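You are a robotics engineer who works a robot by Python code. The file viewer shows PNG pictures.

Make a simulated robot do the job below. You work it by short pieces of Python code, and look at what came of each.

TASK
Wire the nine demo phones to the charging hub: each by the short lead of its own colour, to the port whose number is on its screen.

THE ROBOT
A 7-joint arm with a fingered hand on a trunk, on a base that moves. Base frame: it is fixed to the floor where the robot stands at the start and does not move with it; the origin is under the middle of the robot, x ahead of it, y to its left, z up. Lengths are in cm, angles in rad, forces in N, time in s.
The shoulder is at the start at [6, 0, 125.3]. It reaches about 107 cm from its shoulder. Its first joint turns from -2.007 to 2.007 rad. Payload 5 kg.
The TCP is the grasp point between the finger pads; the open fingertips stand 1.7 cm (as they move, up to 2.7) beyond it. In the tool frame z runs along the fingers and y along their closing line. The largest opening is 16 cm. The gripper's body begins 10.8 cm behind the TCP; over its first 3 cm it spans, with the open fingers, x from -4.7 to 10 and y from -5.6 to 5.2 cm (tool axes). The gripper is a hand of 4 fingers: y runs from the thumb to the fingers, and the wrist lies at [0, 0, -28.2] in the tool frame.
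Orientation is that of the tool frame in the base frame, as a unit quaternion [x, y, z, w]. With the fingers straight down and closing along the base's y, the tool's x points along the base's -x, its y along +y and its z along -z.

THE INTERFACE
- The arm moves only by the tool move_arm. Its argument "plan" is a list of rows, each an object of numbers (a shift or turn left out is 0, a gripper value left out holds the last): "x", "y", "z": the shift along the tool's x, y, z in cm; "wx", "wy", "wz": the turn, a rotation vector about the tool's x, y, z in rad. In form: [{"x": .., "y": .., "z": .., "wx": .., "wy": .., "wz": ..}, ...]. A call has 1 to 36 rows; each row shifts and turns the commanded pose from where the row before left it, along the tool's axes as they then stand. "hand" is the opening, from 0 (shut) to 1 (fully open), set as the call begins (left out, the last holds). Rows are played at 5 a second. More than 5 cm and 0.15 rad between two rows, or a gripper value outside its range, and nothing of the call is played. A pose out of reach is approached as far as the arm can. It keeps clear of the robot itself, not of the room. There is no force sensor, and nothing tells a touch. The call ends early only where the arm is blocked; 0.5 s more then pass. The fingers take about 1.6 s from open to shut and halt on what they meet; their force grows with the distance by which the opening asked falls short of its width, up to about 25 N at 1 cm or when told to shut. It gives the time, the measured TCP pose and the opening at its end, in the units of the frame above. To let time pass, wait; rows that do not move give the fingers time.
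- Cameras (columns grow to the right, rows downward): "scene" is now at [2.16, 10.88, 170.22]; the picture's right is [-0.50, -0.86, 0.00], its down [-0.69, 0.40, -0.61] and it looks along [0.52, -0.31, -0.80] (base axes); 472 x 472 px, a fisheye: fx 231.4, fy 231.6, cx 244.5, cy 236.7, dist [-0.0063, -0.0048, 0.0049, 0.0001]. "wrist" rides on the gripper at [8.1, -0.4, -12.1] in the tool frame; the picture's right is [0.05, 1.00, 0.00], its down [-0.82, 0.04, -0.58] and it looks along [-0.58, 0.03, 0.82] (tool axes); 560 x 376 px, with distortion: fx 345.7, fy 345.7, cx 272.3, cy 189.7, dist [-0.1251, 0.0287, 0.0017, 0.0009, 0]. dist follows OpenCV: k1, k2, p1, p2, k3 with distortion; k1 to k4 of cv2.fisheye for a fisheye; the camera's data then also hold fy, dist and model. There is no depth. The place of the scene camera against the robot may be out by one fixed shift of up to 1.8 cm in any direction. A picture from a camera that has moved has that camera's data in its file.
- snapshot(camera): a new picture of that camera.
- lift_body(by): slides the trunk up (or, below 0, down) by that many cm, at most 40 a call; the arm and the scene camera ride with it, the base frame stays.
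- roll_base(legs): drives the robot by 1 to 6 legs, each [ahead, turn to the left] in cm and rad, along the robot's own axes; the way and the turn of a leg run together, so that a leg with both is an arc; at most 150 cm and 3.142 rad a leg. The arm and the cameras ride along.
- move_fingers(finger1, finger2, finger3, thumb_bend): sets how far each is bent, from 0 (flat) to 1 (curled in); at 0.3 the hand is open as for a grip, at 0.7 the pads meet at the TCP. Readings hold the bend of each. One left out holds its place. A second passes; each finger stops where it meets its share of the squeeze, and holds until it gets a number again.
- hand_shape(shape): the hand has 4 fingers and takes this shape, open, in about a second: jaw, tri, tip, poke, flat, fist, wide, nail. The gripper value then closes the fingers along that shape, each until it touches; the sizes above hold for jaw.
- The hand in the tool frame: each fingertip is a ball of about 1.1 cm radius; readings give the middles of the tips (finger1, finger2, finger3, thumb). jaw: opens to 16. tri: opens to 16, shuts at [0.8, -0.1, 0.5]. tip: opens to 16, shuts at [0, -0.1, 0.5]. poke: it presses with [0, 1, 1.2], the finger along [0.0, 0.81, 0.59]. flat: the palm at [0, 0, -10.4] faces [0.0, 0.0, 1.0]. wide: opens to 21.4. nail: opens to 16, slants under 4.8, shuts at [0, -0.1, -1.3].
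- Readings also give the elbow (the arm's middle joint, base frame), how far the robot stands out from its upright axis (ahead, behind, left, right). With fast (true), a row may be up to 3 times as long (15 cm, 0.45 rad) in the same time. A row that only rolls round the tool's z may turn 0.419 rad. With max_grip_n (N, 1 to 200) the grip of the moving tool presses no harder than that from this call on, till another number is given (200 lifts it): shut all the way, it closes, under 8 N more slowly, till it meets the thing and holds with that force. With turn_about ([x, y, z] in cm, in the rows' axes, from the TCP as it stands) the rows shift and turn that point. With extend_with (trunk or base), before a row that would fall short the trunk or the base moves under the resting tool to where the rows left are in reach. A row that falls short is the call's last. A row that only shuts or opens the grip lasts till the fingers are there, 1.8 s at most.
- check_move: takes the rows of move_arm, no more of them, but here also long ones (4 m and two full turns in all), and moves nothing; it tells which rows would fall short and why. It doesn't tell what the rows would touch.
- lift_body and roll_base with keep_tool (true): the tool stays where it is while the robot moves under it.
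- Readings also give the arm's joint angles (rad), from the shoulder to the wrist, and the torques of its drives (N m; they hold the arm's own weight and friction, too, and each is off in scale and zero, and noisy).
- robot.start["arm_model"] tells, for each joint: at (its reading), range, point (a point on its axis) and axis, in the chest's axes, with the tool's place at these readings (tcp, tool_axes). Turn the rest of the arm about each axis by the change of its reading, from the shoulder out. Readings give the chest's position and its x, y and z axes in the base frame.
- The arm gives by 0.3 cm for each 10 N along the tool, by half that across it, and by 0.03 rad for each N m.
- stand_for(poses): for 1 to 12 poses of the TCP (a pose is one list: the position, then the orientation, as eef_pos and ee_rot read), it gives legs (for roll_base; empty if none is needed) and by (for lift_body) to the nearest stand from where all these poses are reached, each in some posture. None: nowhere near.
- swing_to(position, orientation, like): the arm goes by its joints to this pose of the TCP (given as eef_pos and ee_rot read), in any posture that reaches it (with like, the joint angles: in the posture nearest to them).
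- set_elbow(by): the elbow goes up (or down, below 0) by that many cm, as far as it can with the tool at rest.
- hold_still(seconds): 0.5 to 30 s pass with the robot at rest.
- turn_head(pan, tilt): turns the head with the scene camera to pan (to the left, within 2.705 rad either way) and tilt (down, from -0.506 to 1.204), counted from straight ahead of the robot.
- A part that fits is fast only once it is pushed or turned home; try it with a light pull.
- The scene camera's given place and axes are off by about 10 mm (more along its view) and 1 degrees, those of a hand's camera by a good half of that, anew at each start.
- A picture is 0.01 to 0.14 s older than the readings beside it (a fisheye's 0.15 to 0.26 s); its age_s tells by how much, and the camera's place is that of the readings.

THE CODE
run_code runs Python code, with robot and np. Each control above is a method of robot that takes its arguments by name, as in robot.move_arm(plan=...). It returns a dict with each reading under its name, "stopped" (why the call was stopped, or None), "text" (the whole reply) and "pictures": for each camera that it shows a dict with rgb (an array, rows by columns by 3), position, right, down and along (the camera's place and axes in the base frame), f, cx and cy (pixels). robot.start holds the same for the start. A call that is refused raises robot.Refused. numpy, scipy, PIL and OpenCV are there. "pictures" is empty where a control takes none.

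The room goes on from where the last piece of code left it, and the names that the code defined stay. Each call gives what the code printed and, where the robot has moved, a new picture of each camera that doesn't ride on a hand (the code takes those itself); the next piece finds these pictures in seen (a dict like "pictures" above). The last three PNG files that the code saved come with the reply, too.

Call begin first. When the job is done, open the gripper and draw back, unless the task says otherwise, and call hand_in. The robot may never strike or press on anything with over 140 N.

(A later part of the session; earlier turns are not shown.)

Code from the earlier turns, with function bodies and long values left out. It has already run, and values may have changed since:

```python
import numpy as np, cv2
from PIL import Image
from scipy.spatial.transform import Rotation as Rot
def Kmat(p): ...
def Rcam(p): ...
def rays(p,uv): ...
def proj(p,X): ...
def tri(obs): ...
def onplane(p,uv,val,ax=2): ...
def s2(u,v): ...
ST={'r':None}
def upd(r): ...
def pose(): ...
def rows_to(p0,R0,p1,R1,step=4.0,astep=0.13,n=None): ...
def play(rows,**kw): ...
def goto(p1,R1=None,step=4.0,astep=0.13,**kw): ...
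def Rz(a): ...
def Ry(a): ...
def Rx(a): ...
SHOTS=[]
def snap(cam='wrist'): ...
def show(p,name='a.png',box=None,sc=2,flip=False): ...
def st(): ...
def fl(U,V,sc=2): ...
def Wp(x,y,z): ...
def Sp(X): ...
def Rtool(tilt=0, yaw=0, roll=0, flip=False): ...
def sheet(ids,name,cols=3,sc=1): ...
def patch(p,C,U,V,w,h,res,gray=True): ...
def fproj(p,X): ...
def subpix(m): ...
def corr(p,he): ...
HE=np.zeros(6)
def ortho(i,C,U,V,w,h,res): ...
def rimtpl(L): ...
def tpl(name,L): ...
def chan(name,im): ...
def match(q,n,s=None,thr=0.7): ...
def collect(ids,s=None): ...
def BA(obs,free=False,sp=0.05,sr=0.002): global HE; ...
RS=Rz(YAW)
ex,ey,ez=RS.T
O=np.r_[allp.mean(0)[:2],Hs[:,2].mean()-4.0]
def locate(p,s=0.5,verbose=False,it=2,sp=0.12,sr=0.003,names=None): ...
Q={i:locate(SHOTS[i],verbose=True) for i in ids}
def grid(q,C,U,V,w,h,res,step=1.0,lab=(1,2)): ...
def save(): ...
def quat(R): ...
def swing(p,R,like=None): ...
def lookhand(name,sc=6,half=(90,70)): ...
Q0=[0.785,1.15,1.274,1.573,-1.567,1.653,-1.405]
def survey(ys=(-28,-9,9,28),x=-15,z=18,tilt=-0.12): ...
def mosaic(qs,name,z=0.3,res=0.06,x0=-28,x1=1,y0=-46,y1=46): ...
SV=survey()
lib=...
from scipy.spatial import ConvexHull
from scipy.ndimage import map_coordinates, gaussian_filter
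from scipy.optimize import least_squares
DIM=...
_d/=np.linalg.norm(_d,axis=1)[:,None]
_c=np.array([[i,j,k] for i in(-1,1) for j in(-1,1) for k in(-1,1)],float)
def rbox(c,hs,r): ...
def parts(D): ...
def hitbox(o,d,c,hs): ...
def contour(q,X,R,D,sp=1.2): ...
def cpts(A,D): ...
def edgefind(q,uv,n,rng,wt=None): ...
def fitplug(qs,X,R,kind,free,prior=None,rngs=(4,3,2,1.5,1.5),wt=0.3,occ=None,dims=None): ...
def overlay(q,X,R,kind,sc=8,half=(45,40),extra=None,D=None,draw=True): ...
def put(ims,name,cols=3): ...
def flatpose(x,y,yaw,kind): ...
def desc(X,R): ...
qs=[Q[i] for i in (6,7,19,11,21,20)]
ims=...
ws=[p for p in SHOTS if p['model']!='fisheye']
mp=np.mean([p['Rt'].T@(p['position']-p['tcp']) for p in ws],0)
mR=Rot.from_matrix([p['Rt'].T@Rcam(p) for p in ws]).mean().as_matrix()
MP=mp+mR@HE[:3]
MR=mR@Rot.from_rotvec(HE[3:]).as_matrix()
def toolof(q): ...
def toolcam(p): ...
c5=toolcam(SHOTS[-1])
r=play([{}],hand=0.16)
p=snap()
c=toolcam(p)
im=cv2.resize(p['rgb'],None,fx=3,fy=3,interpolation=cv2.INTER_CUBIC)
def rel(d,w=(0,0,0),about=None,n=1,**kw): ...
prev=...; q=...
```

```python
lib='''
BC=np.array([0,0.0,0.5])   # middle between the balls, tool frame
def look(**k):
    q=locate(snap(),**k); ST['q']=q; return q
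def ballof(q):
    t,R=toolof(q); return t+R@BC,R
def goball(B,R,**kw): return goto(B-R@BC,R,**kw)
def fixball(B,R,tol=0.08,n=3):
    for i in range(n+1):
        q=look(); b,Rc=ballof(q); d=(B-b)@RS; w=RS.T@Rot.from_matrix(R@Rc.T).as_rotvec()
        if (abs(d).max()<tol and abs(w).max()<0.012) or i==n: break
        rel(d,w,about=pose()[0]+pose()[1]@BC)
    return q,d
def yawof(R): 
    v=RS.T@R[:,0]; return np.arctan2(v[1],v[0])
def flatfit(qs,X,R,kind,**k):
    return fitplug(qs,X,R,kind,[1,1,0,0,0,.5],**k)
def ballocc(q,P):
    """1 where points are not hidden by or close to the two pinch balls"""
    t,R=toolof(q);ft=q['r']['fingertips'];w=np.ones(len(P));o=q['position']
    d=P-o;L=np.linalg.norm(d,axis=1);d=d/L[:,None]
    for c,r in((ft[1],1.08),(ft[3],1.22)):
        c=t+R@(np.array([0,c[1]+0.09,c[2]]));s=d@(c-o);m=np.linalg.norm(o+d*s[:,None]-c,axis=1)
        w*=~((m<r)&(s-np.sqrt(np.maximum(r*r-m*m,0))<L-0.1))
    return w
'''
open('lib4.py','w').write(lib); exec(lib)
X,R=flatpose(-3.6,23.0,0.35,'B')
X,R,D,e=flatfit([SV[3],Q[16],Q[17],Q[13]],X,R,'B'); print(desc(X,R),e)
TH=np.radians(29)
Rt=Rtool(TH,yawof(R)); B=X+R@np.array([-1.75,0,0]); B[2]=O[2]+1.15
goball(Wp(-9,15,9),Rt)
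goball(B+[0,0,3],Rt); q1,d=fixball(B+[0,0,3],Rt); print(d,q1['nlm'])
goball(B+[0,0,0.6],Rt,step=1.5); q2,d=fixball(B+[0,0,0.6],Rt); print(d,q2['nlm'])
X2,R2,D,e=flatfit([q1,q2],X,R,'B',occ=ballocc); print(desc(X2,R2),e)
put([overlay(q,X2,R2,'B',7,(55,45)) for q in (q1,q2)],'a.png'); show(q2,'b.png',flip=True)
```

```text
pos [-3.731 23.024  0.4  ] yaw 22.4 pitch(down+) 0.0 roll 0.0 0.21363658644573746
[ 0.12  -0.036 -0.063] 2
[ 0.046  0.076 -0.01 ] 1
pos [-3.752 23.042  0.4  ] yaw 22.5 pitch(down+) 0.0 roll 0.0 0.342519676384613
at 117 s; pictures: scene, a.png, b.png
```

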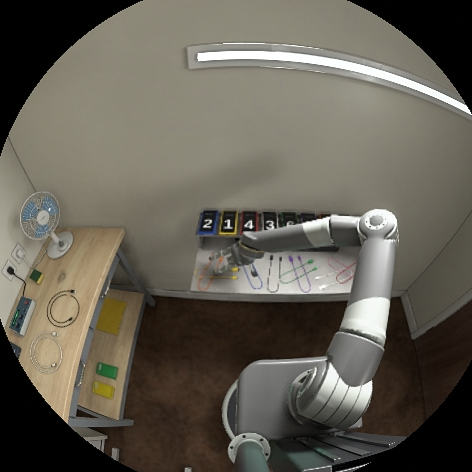

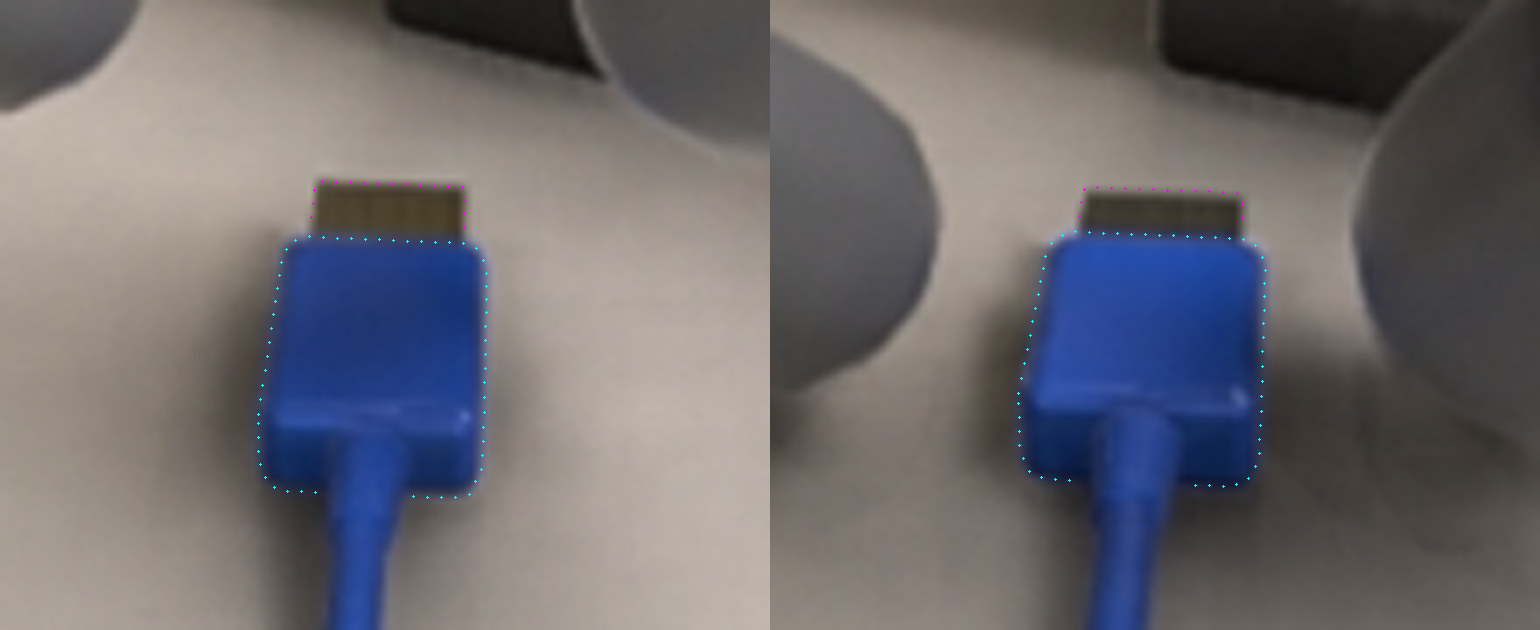

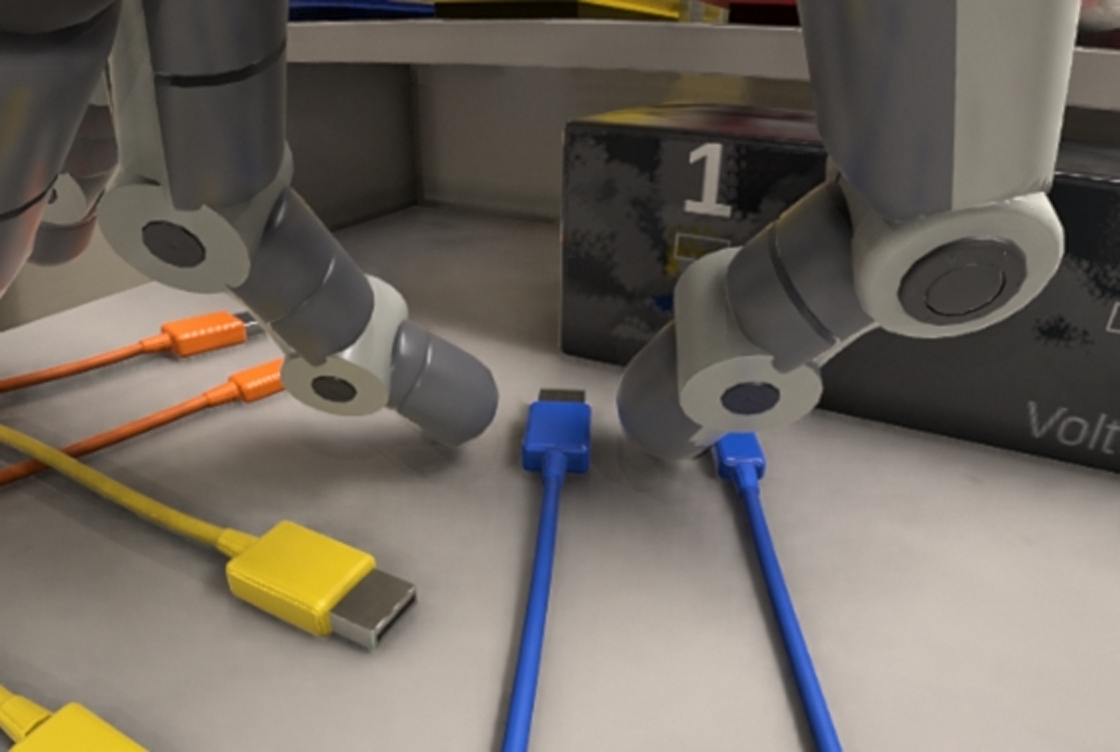

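```python
show(q2,'c.png',box=(335,40,460,130),sc=8,flip=True)
rel((0,0,-0.65),n=2); q3=look(); print(Sp(ballof(q3)[0]),ST['r']['fingertips'])
r=play([{}],hand=0.0,max_grip_n=8); q4=look(); print(Sp(ballof(q4)[0]),r['fingertips'],r['gripper_width'],r['bend'])
rel((0,0,1.6),n=2); q5=look(); r=ST['r']; print(Sp(ballof(q5)[0]),r['fingertips'],r['gripper_width'])
def crop(q,sc=5,box=(215,110,345,215)): 
    im=q['rgb'][box[1]:box[3],box[0]:box[2]]; return np.ascontiguousarray(cv2.resize(im,None,fx=sc,fy=sc,interpolation=cv2.INTER_CUBIC)[::-1,::-1])
put([crop(q,4) for q in (q3,q4,q5)],'a.png'); show(q5,'b.png',flip=True)
```

```text
[-5.344 22.261  1.472] [[2.99, 12.53, -1.53], [-0.01, 2.44, 0.6], [-2.99, 12.47, -1.49], [-0.05, -2.51, 0.35]]
[-5.348 22.019  1.581] [[2.99, 12.53, -1.53], [-0.02, 1.54, 0.66], [-2.99, 12.47, -1.49], [0.05, -2.17, 0.49]] 1.1 [0.01, 0.67, 0.01, 0.66]
[-5.407 22.247  2.759] [[2.97, 11.9, -1.07], [0.01, 0.7, 0.59], [-3.0, 11.97, -1.11], [0.0, -1.42, 0.38]] 0.0
at 119 s; pictures: scene, c.png, a.png, b.png
```

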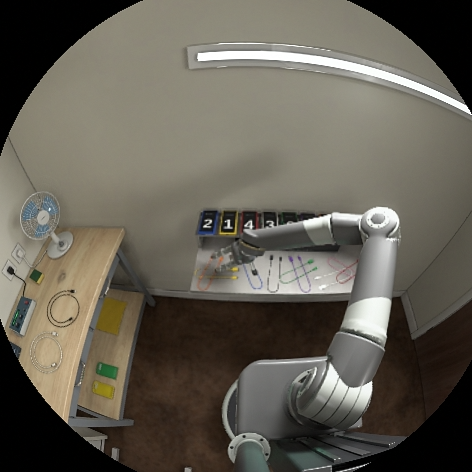

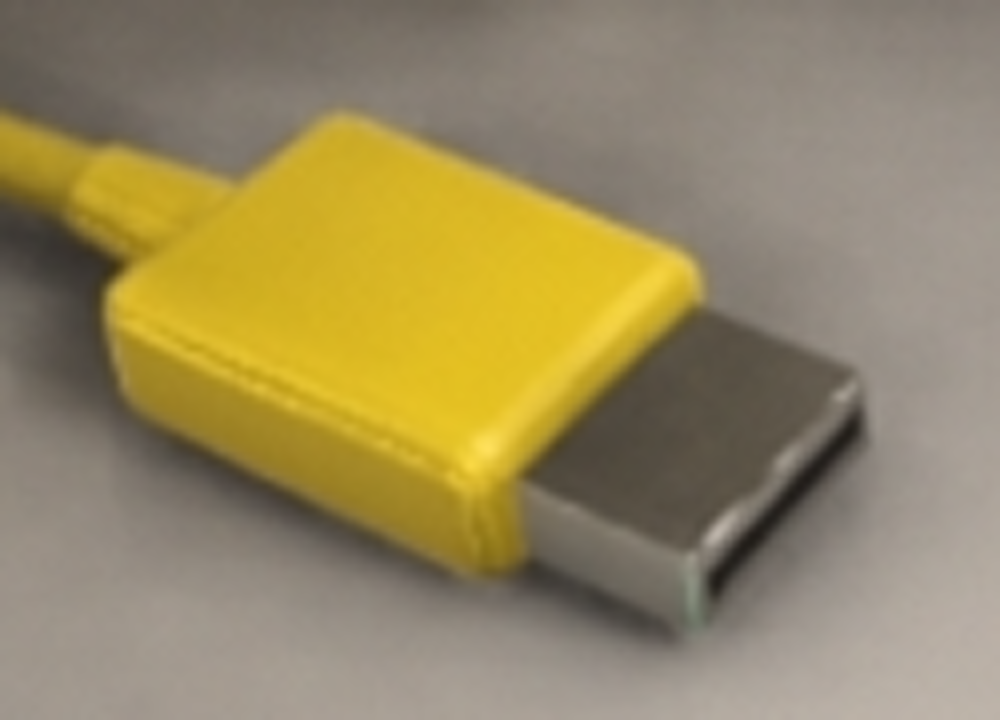

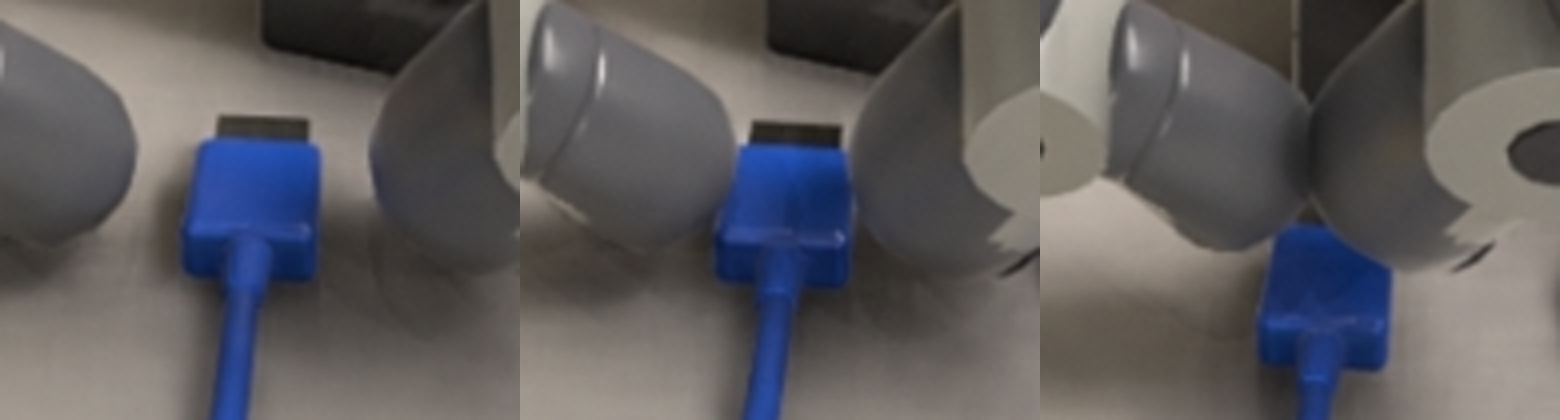

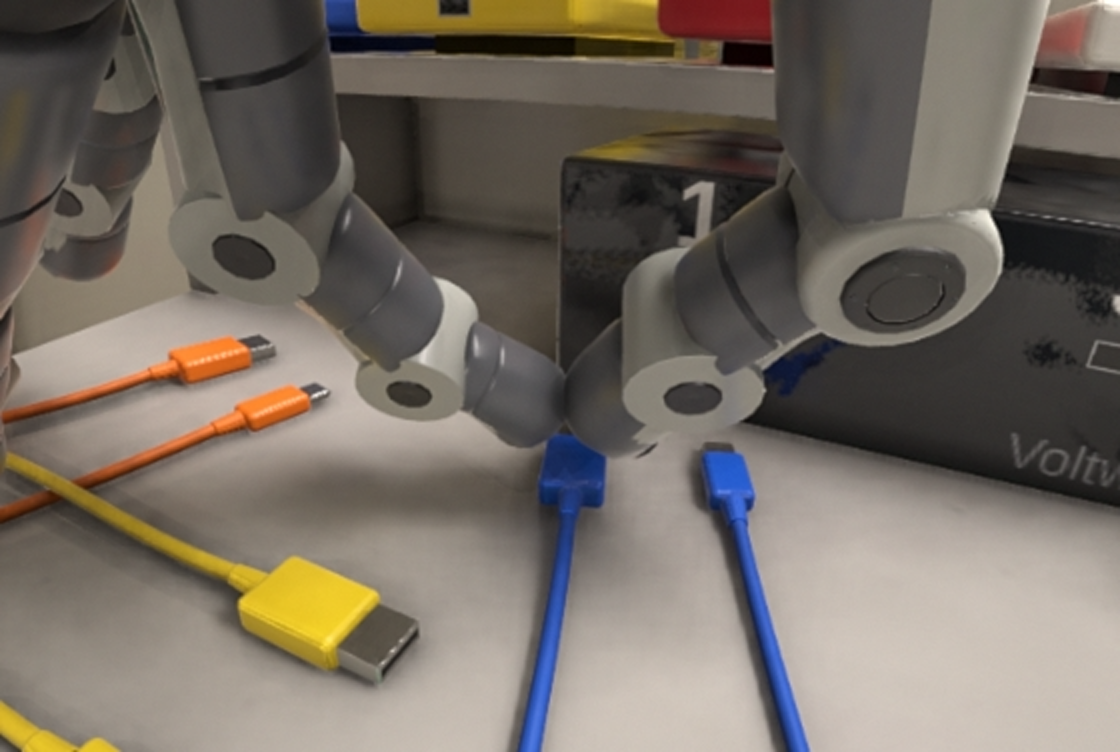

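```python
r=play([{}],hand=0.16); q=look()
X,R,D,e=flatfit([q],X2,R2,'B',occ=ballocc); print(desc(X,R),e)
B=X+R@np.array([-1.7,0,0]); B[2]=O[2]+2.0
q,d=fixball(B,Rt,n=1); print(Sp(ballof(q)[0]))
ims=[]
for i in range(7):
    rel((0,0,-0.2)); q=look(); r=ST['r']; b,Rc=ballof(q)
    print(i,q['nlm'],Sp(b),Rot.from_matrix(Rc@Rt.T).as_rotvec()*1000,r['joint torques'],r['fingertips']); ims.append(crop(q,3))
put(ims,'a.png',4)
```

```text
pos [-3.708 22.99   0.4  ] yaw 26.2 pitch(down+) 0.0 roll 0.0 0.10798719891179627
[-5.251 22.219  2.013]
0 1 [-5.239 22.227  1.82 ] [ 4.382 -1.317 -4.75 ] [0.43, -22.67, 11.13, -2.17, -0.62, -0.49, -0.04] [[2.99, 12.56, -1.54], [-0.02, 2.38, 0.73], [-3.05, 12.55, -1.43], [-0.02, -2.55, 0.54]]
1 1 [-5.293 22.233  1.62 ] [ 2.348 -2.771 -5.335] [0.77, -22.71, 11.36, -1.78, -0.6, -0.33, -0.07] [[2.99, 12.56, -1.54], [-0.02, 2.38, 0.73], [-3.05, 12.55, -1.43], [-0.02, -2.55, 0.54]]
2 1 [-5.228 22.205  1.577] [ 1.229 -2.802 -5.161] [-0.13, -21.98, 9.73, -1.4, -0.31, -0.23, -0.05] [[2.99, 12.56, -1.54], [-0.02, 2.38, 0.73], [-3.05, 12.55, -1.43], [0.07, -2.52, 0.39]]
3 1 [-5.213 22.226  1.521] [-0.52  -5.652 -4.379] [-0.24, -20.59, 8.16, -0.82, 0.11, -0.06, 0.03] [[2.99, 12.56, -1.54], [-0.02, 2.38, 0.73], [-3.05, 12.55, -1.43], [0.07, -2.52, 0.39]]
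4 1 [-5.212 22.245  1.483] [-1.356 -7.043 -3.147] [0.95, -18.57, 6.64, -1.13, 0.57, 0.12, 0.04] [[2.99, 12.56, -1.54], [0.0, 2.28, 0.52], [-3.05, 12.55, -1.43], [0.07, -2.52, 0.39]]
5 1 [-5.283 22.248  1.479] [ -1.317 -10.641  -3.281] [-0.51, -17.24, 4.82, 0.73, 1.12, 0.35, 0.13] [[2.99, 12.56, -1.54], [0.0, 2.28, 0.52], [-3.05, 12.55, -1.43], [-0.02, -2.5, 0.3]]
6 1 [-5.191 22.215  1.469] [ -6.952 -14.917  -3.211] [-0.48, -15.07, 2.87, 1.03, 1.7, 0.48, 0.21] [[2.99, 12.56, -1.54], [0.02, 2.4, 0.56], [-3.05, 12.55, -1.43], [-0.02, -2.58, 0.35]]
at 125 s; pictures: scene, a.png
```

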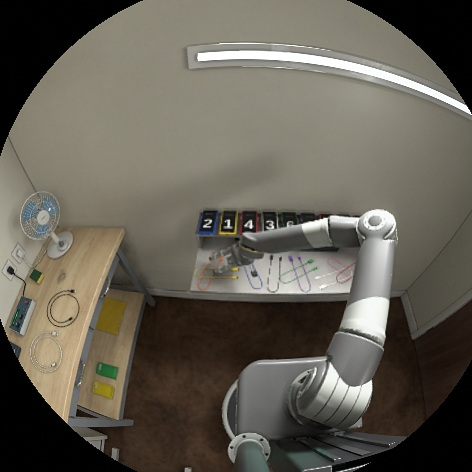

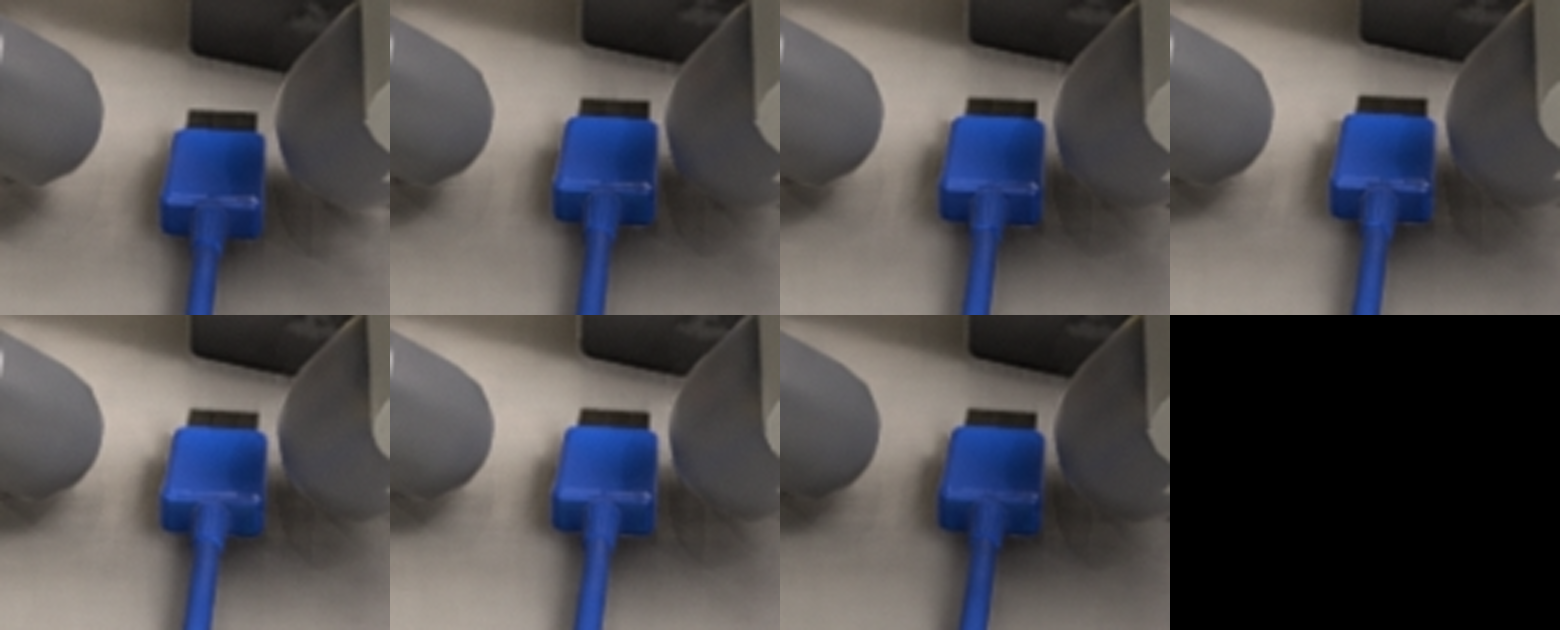

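```python
rel((-2,0,4),n=3)
goball(Wp(-12,24,9),Rtool(0.3,0.4))
upd(robot.hand_shape(shape='nail')); play([{}],hand=0.165)
BC=np.array([0,0.0,-1.33])
X,R=flatpose(-11.0,23.3,-np.pi/2,'B'); X,R,D,e=flatfit([SV[3],SV[2]],X,R,'B'); print(desc(X,R),e)
Rt=Rtool(0,yawof(R)+np.pi); B=X+R@np.array([-1.3,0,0]); B[2]=O[2]+1.4
goball(B+[0,0,6],Rt); st()
goball(B+[0,0,0.6],Rt,step=2); q,d=fixball(B+[0,0,0.6],Rt,n=1); print(d,q['nlm'],ST['r']['fingertips'])
X,R,D,e=flatfit([q],X,R,'B',occ=ballocc); print(desc(X,R),e)
put([overlay(q,X,R,'B',7,(55,45))],'a.png'); show(q,'b.png',flip=True)
```

```text
pos [-11.095  23.357   0.4  ] yaw -90.8 pitch(down+) 0.0 roll 0.0 0.3017156744193856
{'clock': 132.4, 'eef_pos': [73.35, 7.64, 91.15], 'gripper_width': 2.76, 'bend': [0.01, 0.69, 0.01, 0.54], 'joint angles': [0.314, 1.236, 1.077, 1.606, -1.569, 1.288, -2.347], 'elbow': [51.23, -20.73, 135.91]}
[ 0.092 -0.049 -0.153] 0 [[2.99, 12.56, -1.54], [-0.02, 2.45, -1.1], [-3.05, 12.55, -1.43], [0.06, -2.57, -1.43]]
pos [-11.233  23.447   0.4  ] yaw -89.1 pitch(down+) 0.0 roll 0.0 0.14775062330398078
at 134 s; pictures: scene, a.png, b.png
```

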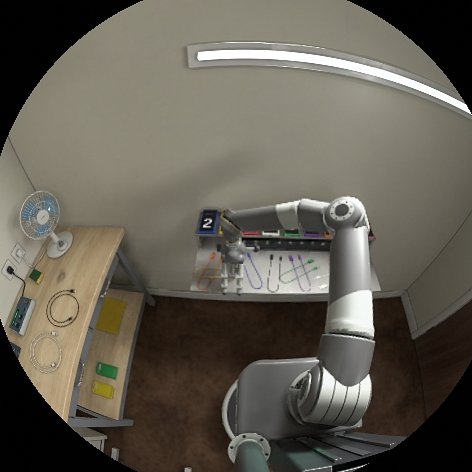

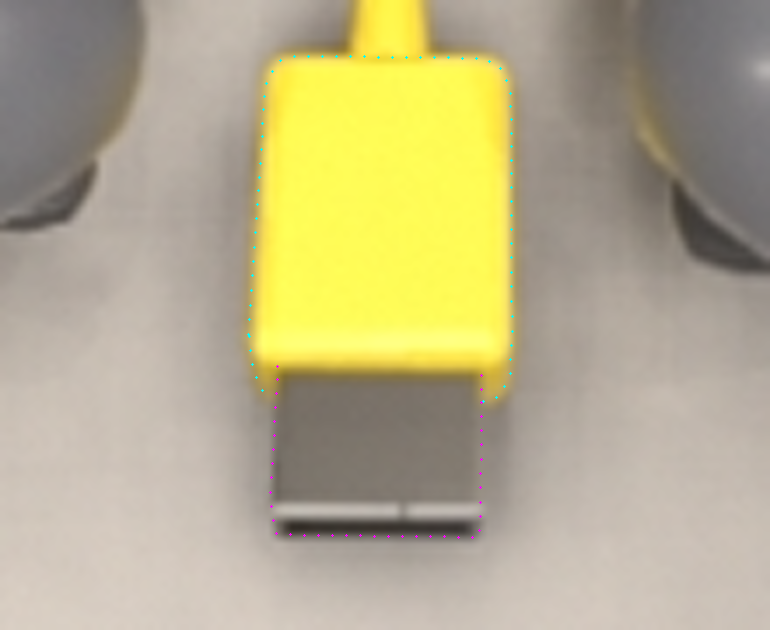

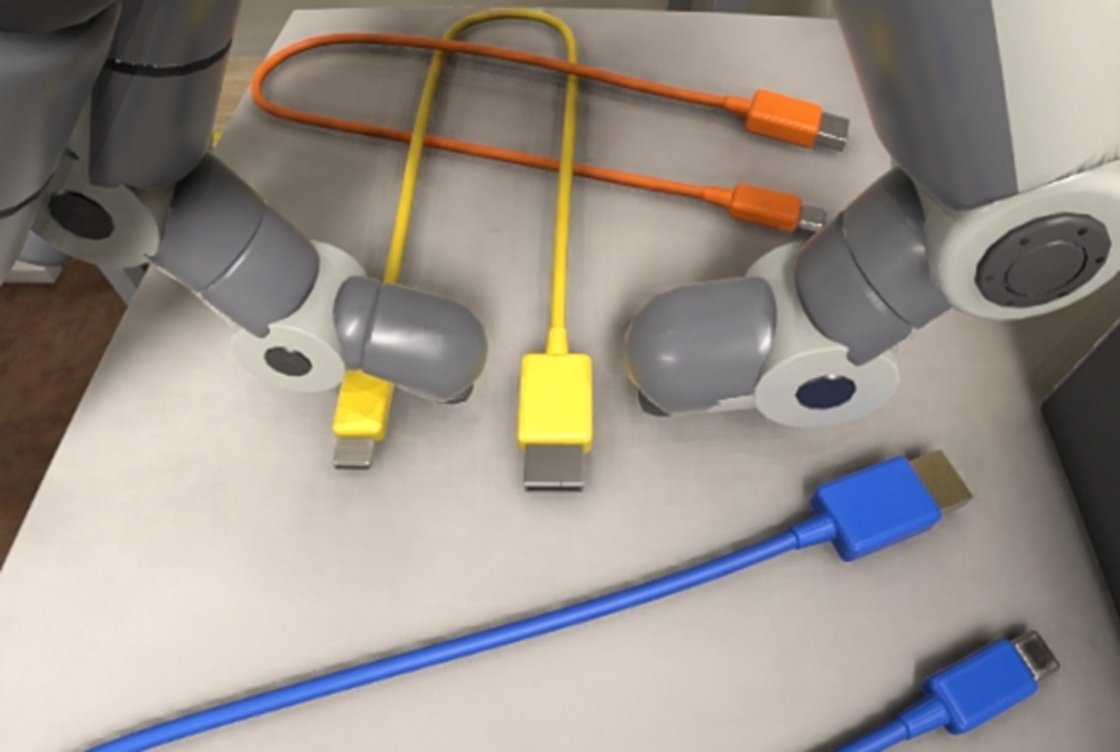

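```python
b,_=ballof(q); B=X+R@np.array([-1.3,0,0]); d=(B-b)@RS; print(d)
rel((d[0],d[1],-0.3))
ims=[]
def rep(tag,q):
    r=ST['r']; b,Rc=ballof(q); print(tag,q['nlm'],Sp(b),r['joint torques'],r['fingertips'][1],r['fingertips'][3],r['gripper_width'])
for i in range(4):
    rel((0,0,-0.2)); q=look(); rep(i,q)
ims.append(crop(q,4))
r=play([{}],hand=0.0,max_grip_n=5); q=look(); rep('shut',q); ims.append(crop(q,4))
rel((0,0,2.4),n=3); q=look(); rep('lift',q); ims.append(crop(q,4))
put(ims,'a.png'); show(q,'b.png',flip=True)
```

```text
[-0.086  0.041 -1.753]
0 0 [-11.13   24.824   1.699] [0.48, -25.69, 10.21, -3.79, 0.27, 0.04, -0.2] [-0.02, 2.45, -1.1] [0.06, -2.57, -1.43] 2.76
1 0 [-11.204  24.847   1.416] [0.31, -26.08, 10.19, -3.73, 0.27, 0.15, -0.21] [-0.02, 2.45, -1.1] [0.06, -2.57, -1.43] 2.76
2 0 [-11.288  24.788   1.269] [-0.22, -24.7, 9.18, -3.6, 0.26, 0.18, -0.19] [-0.01, 2.31, -1.2] [0.06, -2.57, -1.43] 2.76
3 0 [-11.249  24.84    1.254] [0.03, -24.1, 8.85, -3.25, 0.21, 0.08, -0.11] [-0.02, 2.35, -1.31] [0.06, -2.57, -1.43] 2.72
shut 0 [-11.38   24.794   1.134] [0.85, -25.52, 9.48, -5.2, -0.69, -0.48, -0.17] [-0.02, 1.46, -1.16] [0.04, -1.86, -1.39] 1.08
lift 0 [-11.174  24.649   3.573] [0.83, -25.97, 10.35, -3.86, 0.25, 0.05, -0.1] [-0.01, 1.3, -1.18] [-0.03, -1.75, -1.4] 0.79
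at 140 s; pictures: scene, a.png, b.png
```

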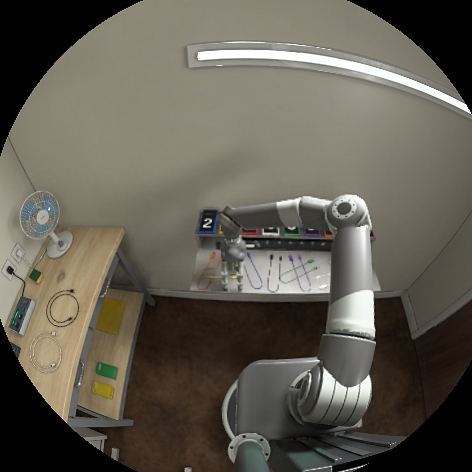

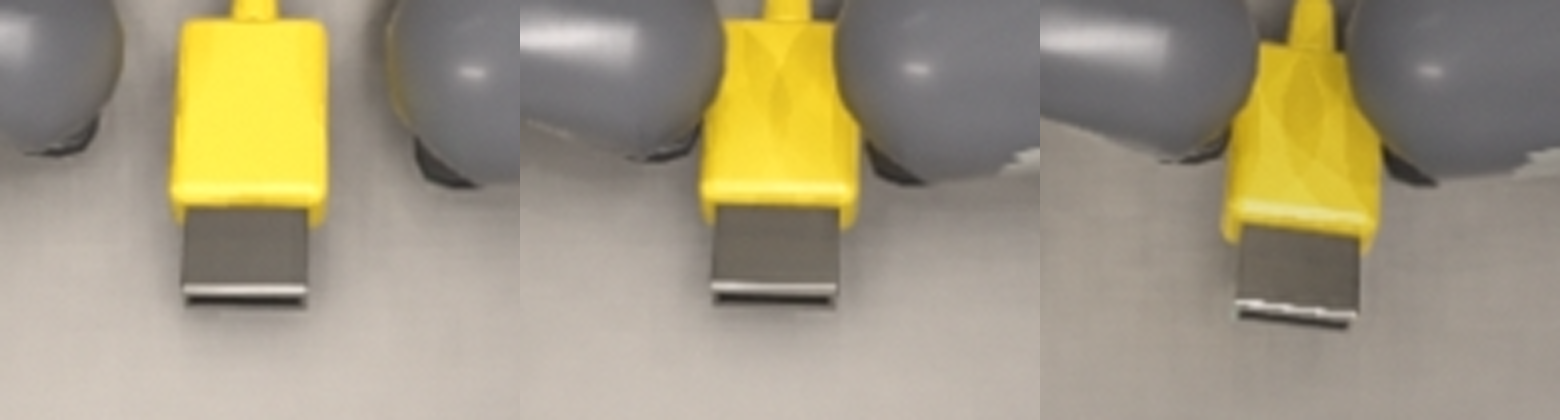

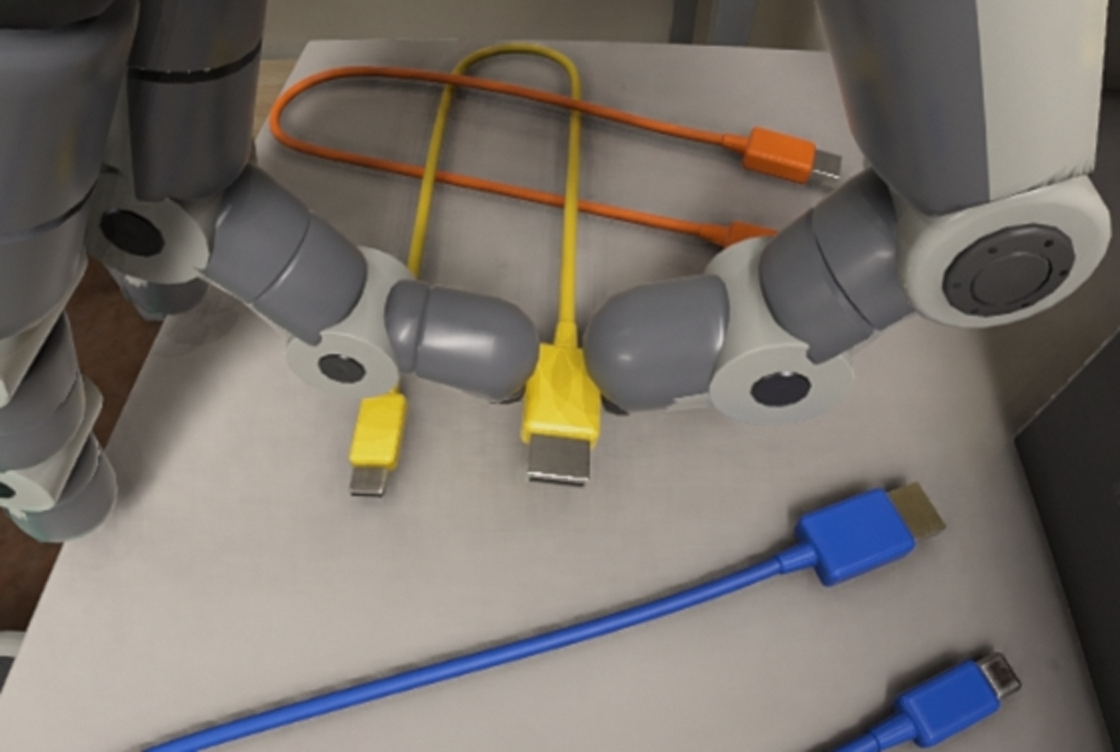

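```python
print(ST['r']['fingertips'],ST['r']['bend'])
def intool(q,X,R):
    t,Rt_=toolof(q); return Rt_.T@(X-t),Rt_.T@R
def inworld(q,Xt,Rr):
    t,Rt_=toolof(q); return t+Rt_@Xt,Rt_@Rr
qs_=locate(SHOTS[-2]); X,R,D,e=flatfit([qs_],X,R,'B',occ=ballocc); print(desc(X,R),e)
Xt,Rr=intool(qs_,X,R); print('at shut',Xt,Rot.from_matrix(Rr).as_euler('ZYX',degrees=True))
def handfit(q,Xt,Rr,kind,sg=(0.3,0.3,0.3,0.2,0.2,0.2),**k):
    X,R=inworld(q,Xt,Rr); X,R,D,e=fitplug([q],X,R,kind,sg,occ=ballocc,**k); return (*intool(q,X,R),X,R,e)
Xt,Rr,X,R,e=handfit(q,Xt,Rr,'B',rngs=(5,4,3,2,1.5,1.5)); print(desc(X,R),e,Xt)
ims=[overlay(q,X,R,'B',7,(50,50))]
upd(robot.hold_still(seconds=2)); q=look()
Xt,Rr,X,R,e=handfit(q,Xt,Rr,'B'); print(desc(X,R),e,Xt); rep('wait',q)
ims.append(overlay(q,X,R,'B',7,(50,50)))
put(ims,'a.png')
```

```text
[[3.01, 9.99, 0.19], [-0.01, 1.3, -1.18], [-3.01, 10.0, 0.15], [-0.03, -1.75, -1.4]] [0.23, 0.73, 0.22, 0.58]
pos [-11.328  23.518   0.4  ] yaw -89.5 pitch(down+) 0.0 roll 0.0 0.2061230025731982
at shut [ 1.278 -0.071 -0.602] [  -1.057    0.241 -179.574]
pos [-11.096  23.558   2.291] yaw -90.7 pitch(down+) 19.2 roll -29.7 0.14600858385800014 [ 1.092 -0.088 -0.048]
pos [-11.072  23.584   2.229] yaw -90.8 pitch(down+) 19.8 roll -34.4 0.18183055366492984 [ 1.068 -0.093  0.003]
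wait 0 [-11.154  24.652   3.564] [0.29, -25.88, 10.27, -3.95, 0.17, 0.1, -0.16] [-0.01, 1.3, -1.18] [-0.03, -1.75, -1.4] 0.78
at 142 s; pictures: scene, a.png
```

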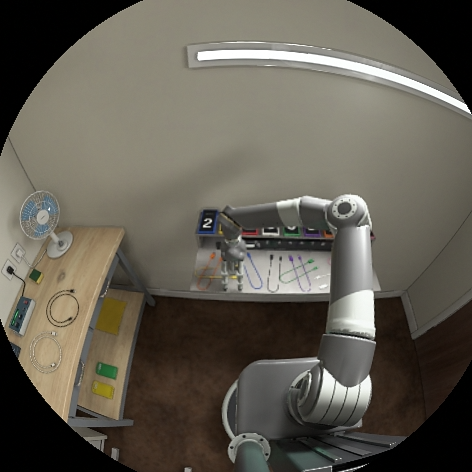

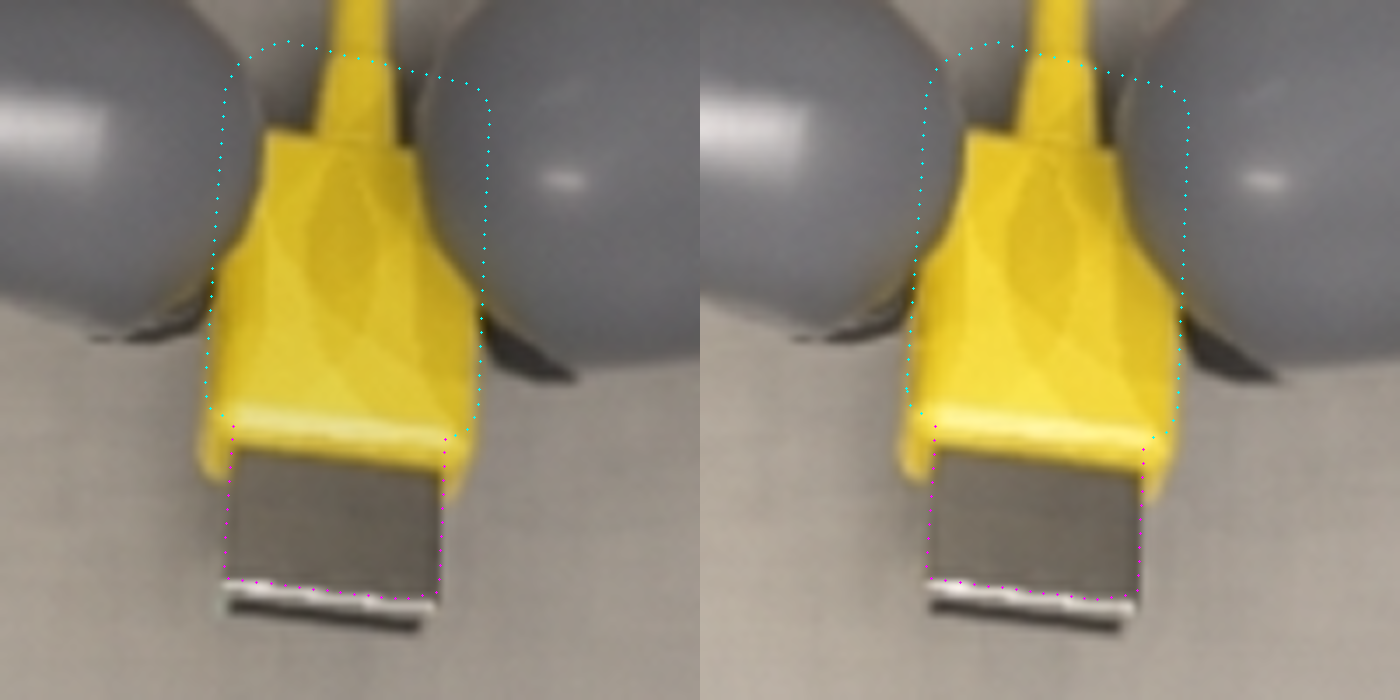

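```python
rel((0,0,-1.0),n=2)
ims=[]
def rep(tag,q):
    r=ST['r']; b,Rc=ballof(q); print(tag,q['nlm'],Sp(b),r['joint torques'],r['fingertips'],r['gripper_width'])
for g in (10,18,25):
    r=play([{}],hand=0.0,max_grip_n=g); q=look(); rep(g,q); ims.append(crop(q,4))
r=upd(robot.move_fingers(finger1=0.0,finger3=0.0)); q=look(); rep('flat',q); ims.append(crop(q,4))
upd(robot.hold_still(seconds=1)); q=look(); rep('flat',q); ims.append(crop(q,4))
put(ims,'a.png')
```

```text
10 0 [-11.213  24.702   2.564] [0.2, -25.91, 10.01, -4.46, -0.12, -0.1, -0.22] [[2.95, 9.93, 0.31], [-0.01, 1.3, -1.18], [-3.03, 9.8, 0.33], [-0.08, -1.79, -1.3]] 0.64
18 0 [-11.202  24.707   2.585] [0.55, -25.42, 9.64, -4.52, -0.1, -0.09, -0.21] [[2.95, 9.63, 0.34], [-0.01, 1.3, -1.18], [-3.03, 9.73, 0.27], [-0.08, -1.79, -1.3]] 0.61
25 0 [-11.178  24.75    2.623] [0.61, -25.76, 9.65, -4.24, -0.19, -0.18, -0.16] [[2.95, 9.63, 0.34], [-0.04, 0.72, -1.77], [-3.03, 9.73, 0.27], [0.0, -1.83, -0.96]] 0.3
flat 0 [-11.266  24.641   2.463] [0.32, -26.15, 10.15, -3.58, 0.15, 0.1, -0.11] [[2.99, 12.28, -1.3], [0.04, 0.26, -1.81], [-3.02, 12.63, -1.65], [-0.04, -1.6, -1.16]] 12.71
flat 0 [-11.265  24.651   2.463] [0.42, -25.78, 10.31, -3.89, 0.17, 0.12, -0.14] [[2.99, 12.62, -1.62], [0.04, 0.26, -1.81], [-3.02, 12.63, -1.65], [-0.04, -1.6, -1.16]] 12.99
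at 147 s; pictures: scene, a.png
```

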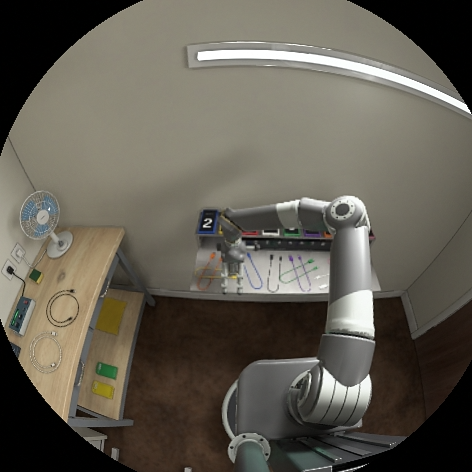

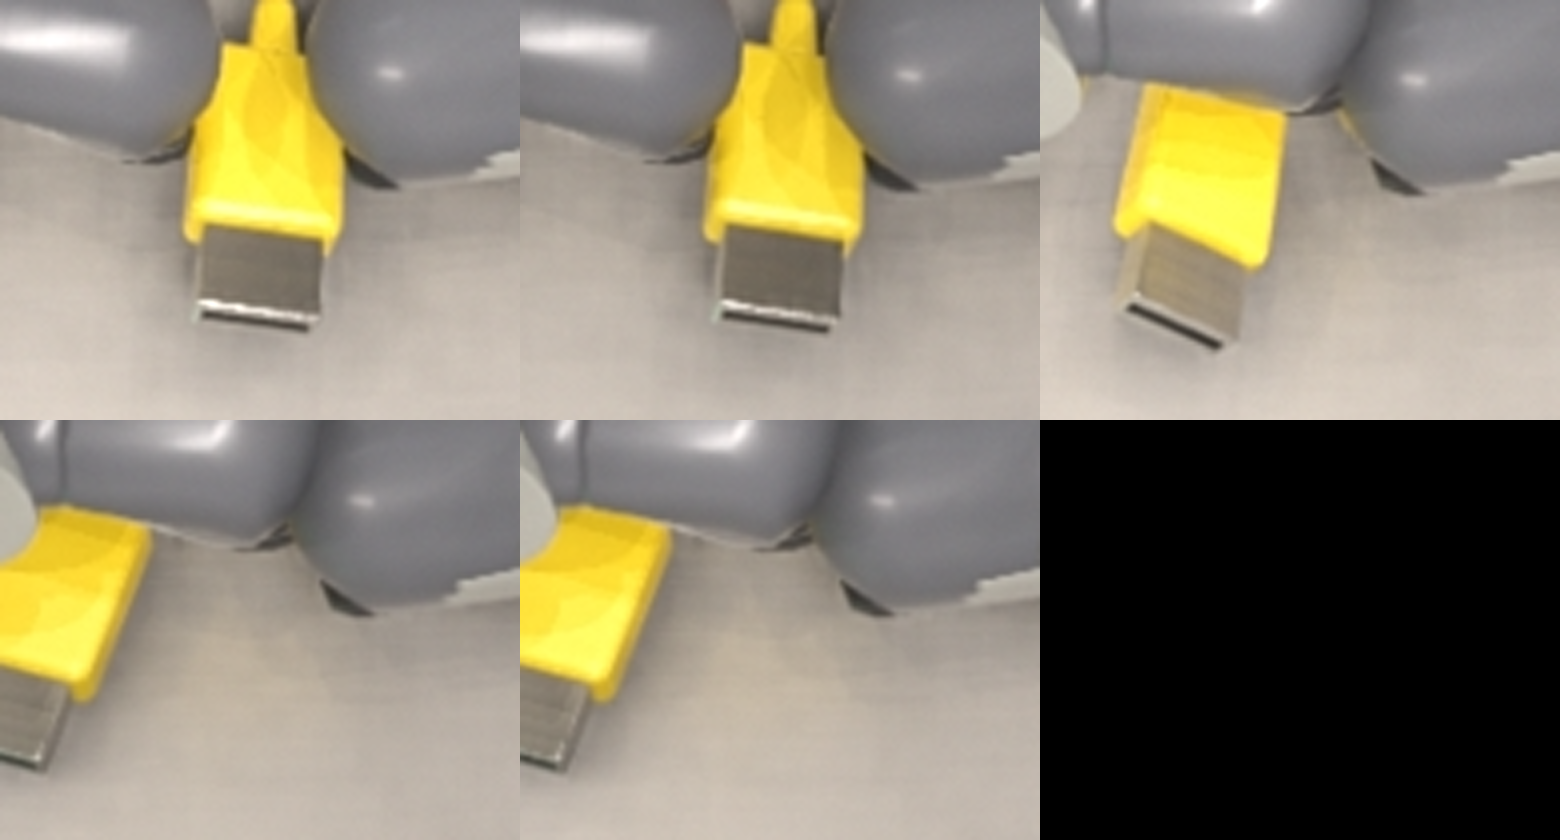

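```python
rel((0,0,6),n=2)
q=look(); show(q,'a.png',flip=True)
upd(robot.hand_shape(shape='nail')); r=play([{}],hand=0.165,max_grip_n=8); print(r['fingertips'],r['bend'])
for f2,th in [(0.69,0.54),(0.72,0.57),(0.76,0.65),(0.8,0.75),(0.82,0.8)]:
    r=upd(robot.move_fingers(finger2=f2,thumb_bend=th)); print(f2,th,r['fingertips'],r['bend'],r['gripper_width'])
q=look(); show(q,'b.png',flip=True)
```

```text
[[2.97, 12.31, -1.37], [0.03, 2.21, -1.22], [-3.06, 12.27, -1.3], [0.0, -2.59, -1.51]] [0.03, 0.7, 0.04, 0.53]
0.69 0.54 [[2.98, 12.42, -1.47], [0.04, 1.57, -0.79], [-2.96, 12.46, -1.43], [0.01, -2.96, -0.82]] [0.02, 0.71, 0.01, 0.54] 14.28
0.72 0.57 [[2.98, 12.42, -1.47], [0.01, 0.85, -0.41], [-2.96, 12.46, -1.43], [0.05, -2.82, -0.68]] [0.02, 0.73, 0.01, 0.56] 14.03
0.76 0.65 [[2.98, 12.42, -1.47], [-0.04, 0.42, -0.19], [-2.96, 12.46, -1.43], [0.03, -1.47, -0.57]] [0.02, 0.74, 0.01, 0.64] 12.84
0.8 0.75 [[2.98, 12.42, -1.47], [0.0, 0.71, -0.12], [-2.96, 12.46, -1.43], [-0.05, -1.32, 0.14]] [0.02, 0.73, 0.01, 0.68] 12.62
0.82 0.8 [[2.98, 12.42, -1.47], [-0.05, 0.98, -0.01], [-2.96, 12.46, -1.43], [-0.01, -0.92, 0.08]] [0.02, 0.72, 0.01, 0.69] 12.22
at 158 s; pictures: scene, a.png, b.png
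```

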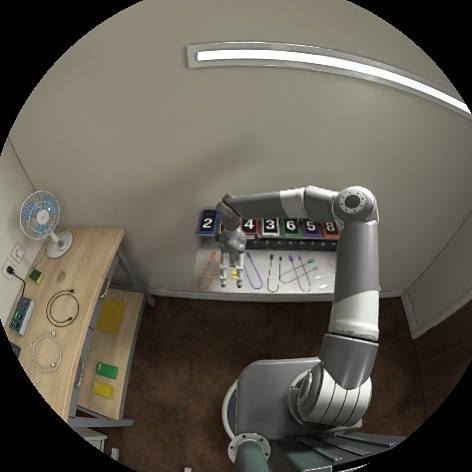

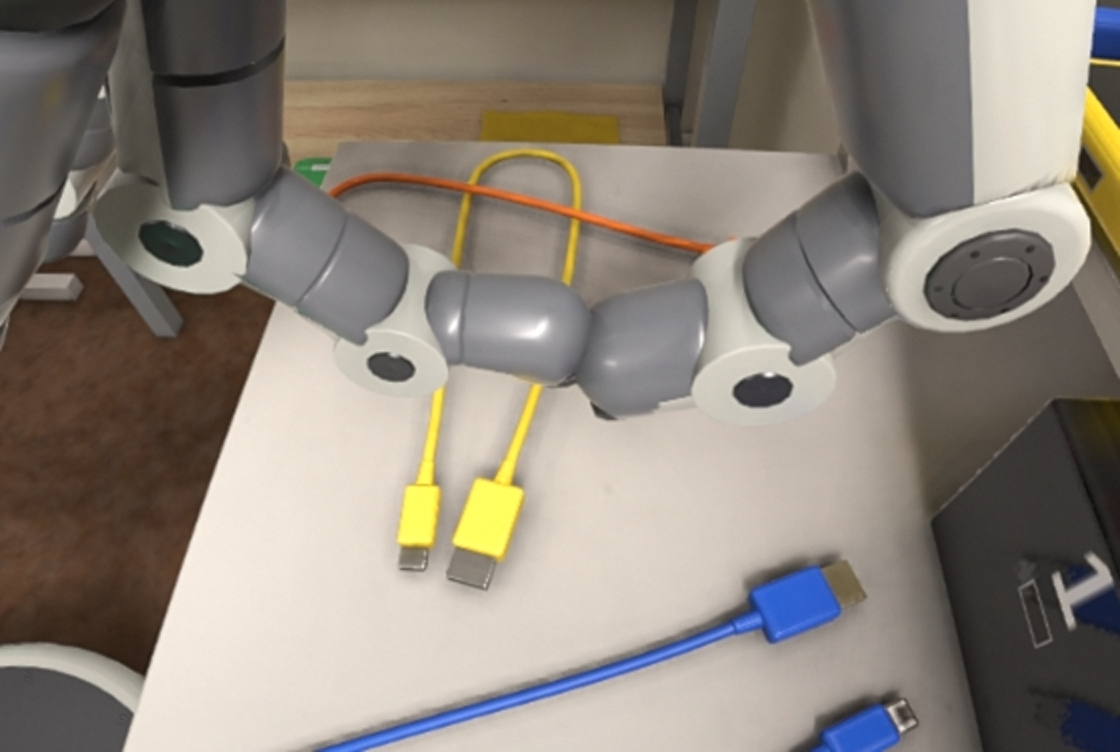

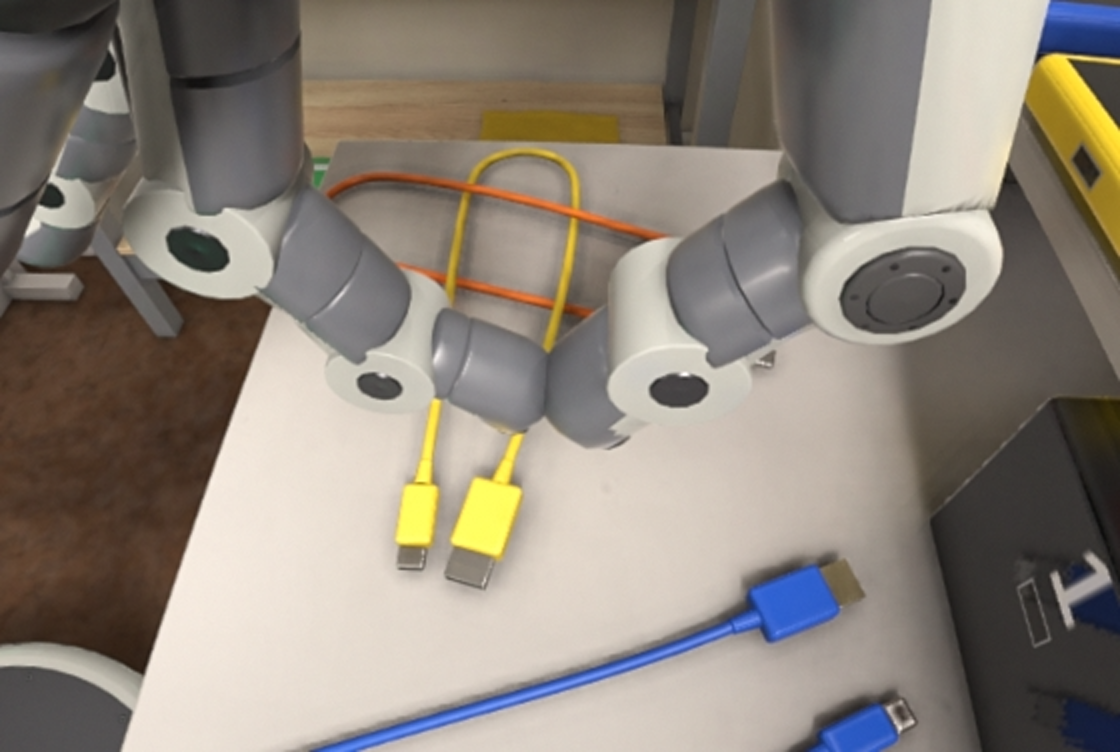

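```python
upd(robot.hand_shape(shape='nail')); play([{}],hand=0.165)
BC=np.array([0,0.0,-0.1])
X,R=flatpose(-3.3,34.9,-0.27,'B'); X,R,D,e=flatfit([SV[3],Q[16],Q[15],Q[14]],X,R,'B'); print(desc(X,R),e)
TH=np.radians(29)
Rt=Rtool(TH,yawof(R)); B=X+R@np.array([-1.6,0,0]); B[2]=O[2]+0.3
goball(Wp(-12,30,10),Rtool(0.2,0)); 
goball(B+[0,0,4],Rt); st()
goball(B+[0,0,0.7],Rt,step=2); q,d=fixball(B+[0,0,0.7],Rt,n=1); print(d,q['nlm'],ST['r']['fingertips'])
X,R,D,e=flatfit([q],X,R,'B',occ=ballocc); print(desc(X,R),e)
put([overlay(q,X,R,'B',7,(55,45))],'a.png'); show(q,'b.png',flip=True)
```

```text
pos [-3.45  34.874  0.4  ] yaw -18.0 pitch(down+) 0.0 roll 0.0 0.2662071222051562
{'clock': 165.9, 'eef_pos': [80.73, 17.45, 89.36], 'gripper_width': 2.66, 'bend': [0.01, 0.69, 0.02, 0.54], 'joint angles': [-0.058, 1.269, 0.925, 1.51, -2.1, 1.307, 0.033], 'elbow': [53.71, -7.51, 134.08]}
[-0.053 -0.08  -0.038] 0 [[2.98, 12.4, -1.35], [-0.02, 2.3, -1.2], [-2.95, 12.2, -1.31], [0.05, -2.59, -1.5]]
pos [-3.368 34.949  0.4  ] yaw -17.7 pitch(down+) 0.0 roll 0.0 0.1993856645516704
at 167 s; pictures: scene, a.png, b.png
```

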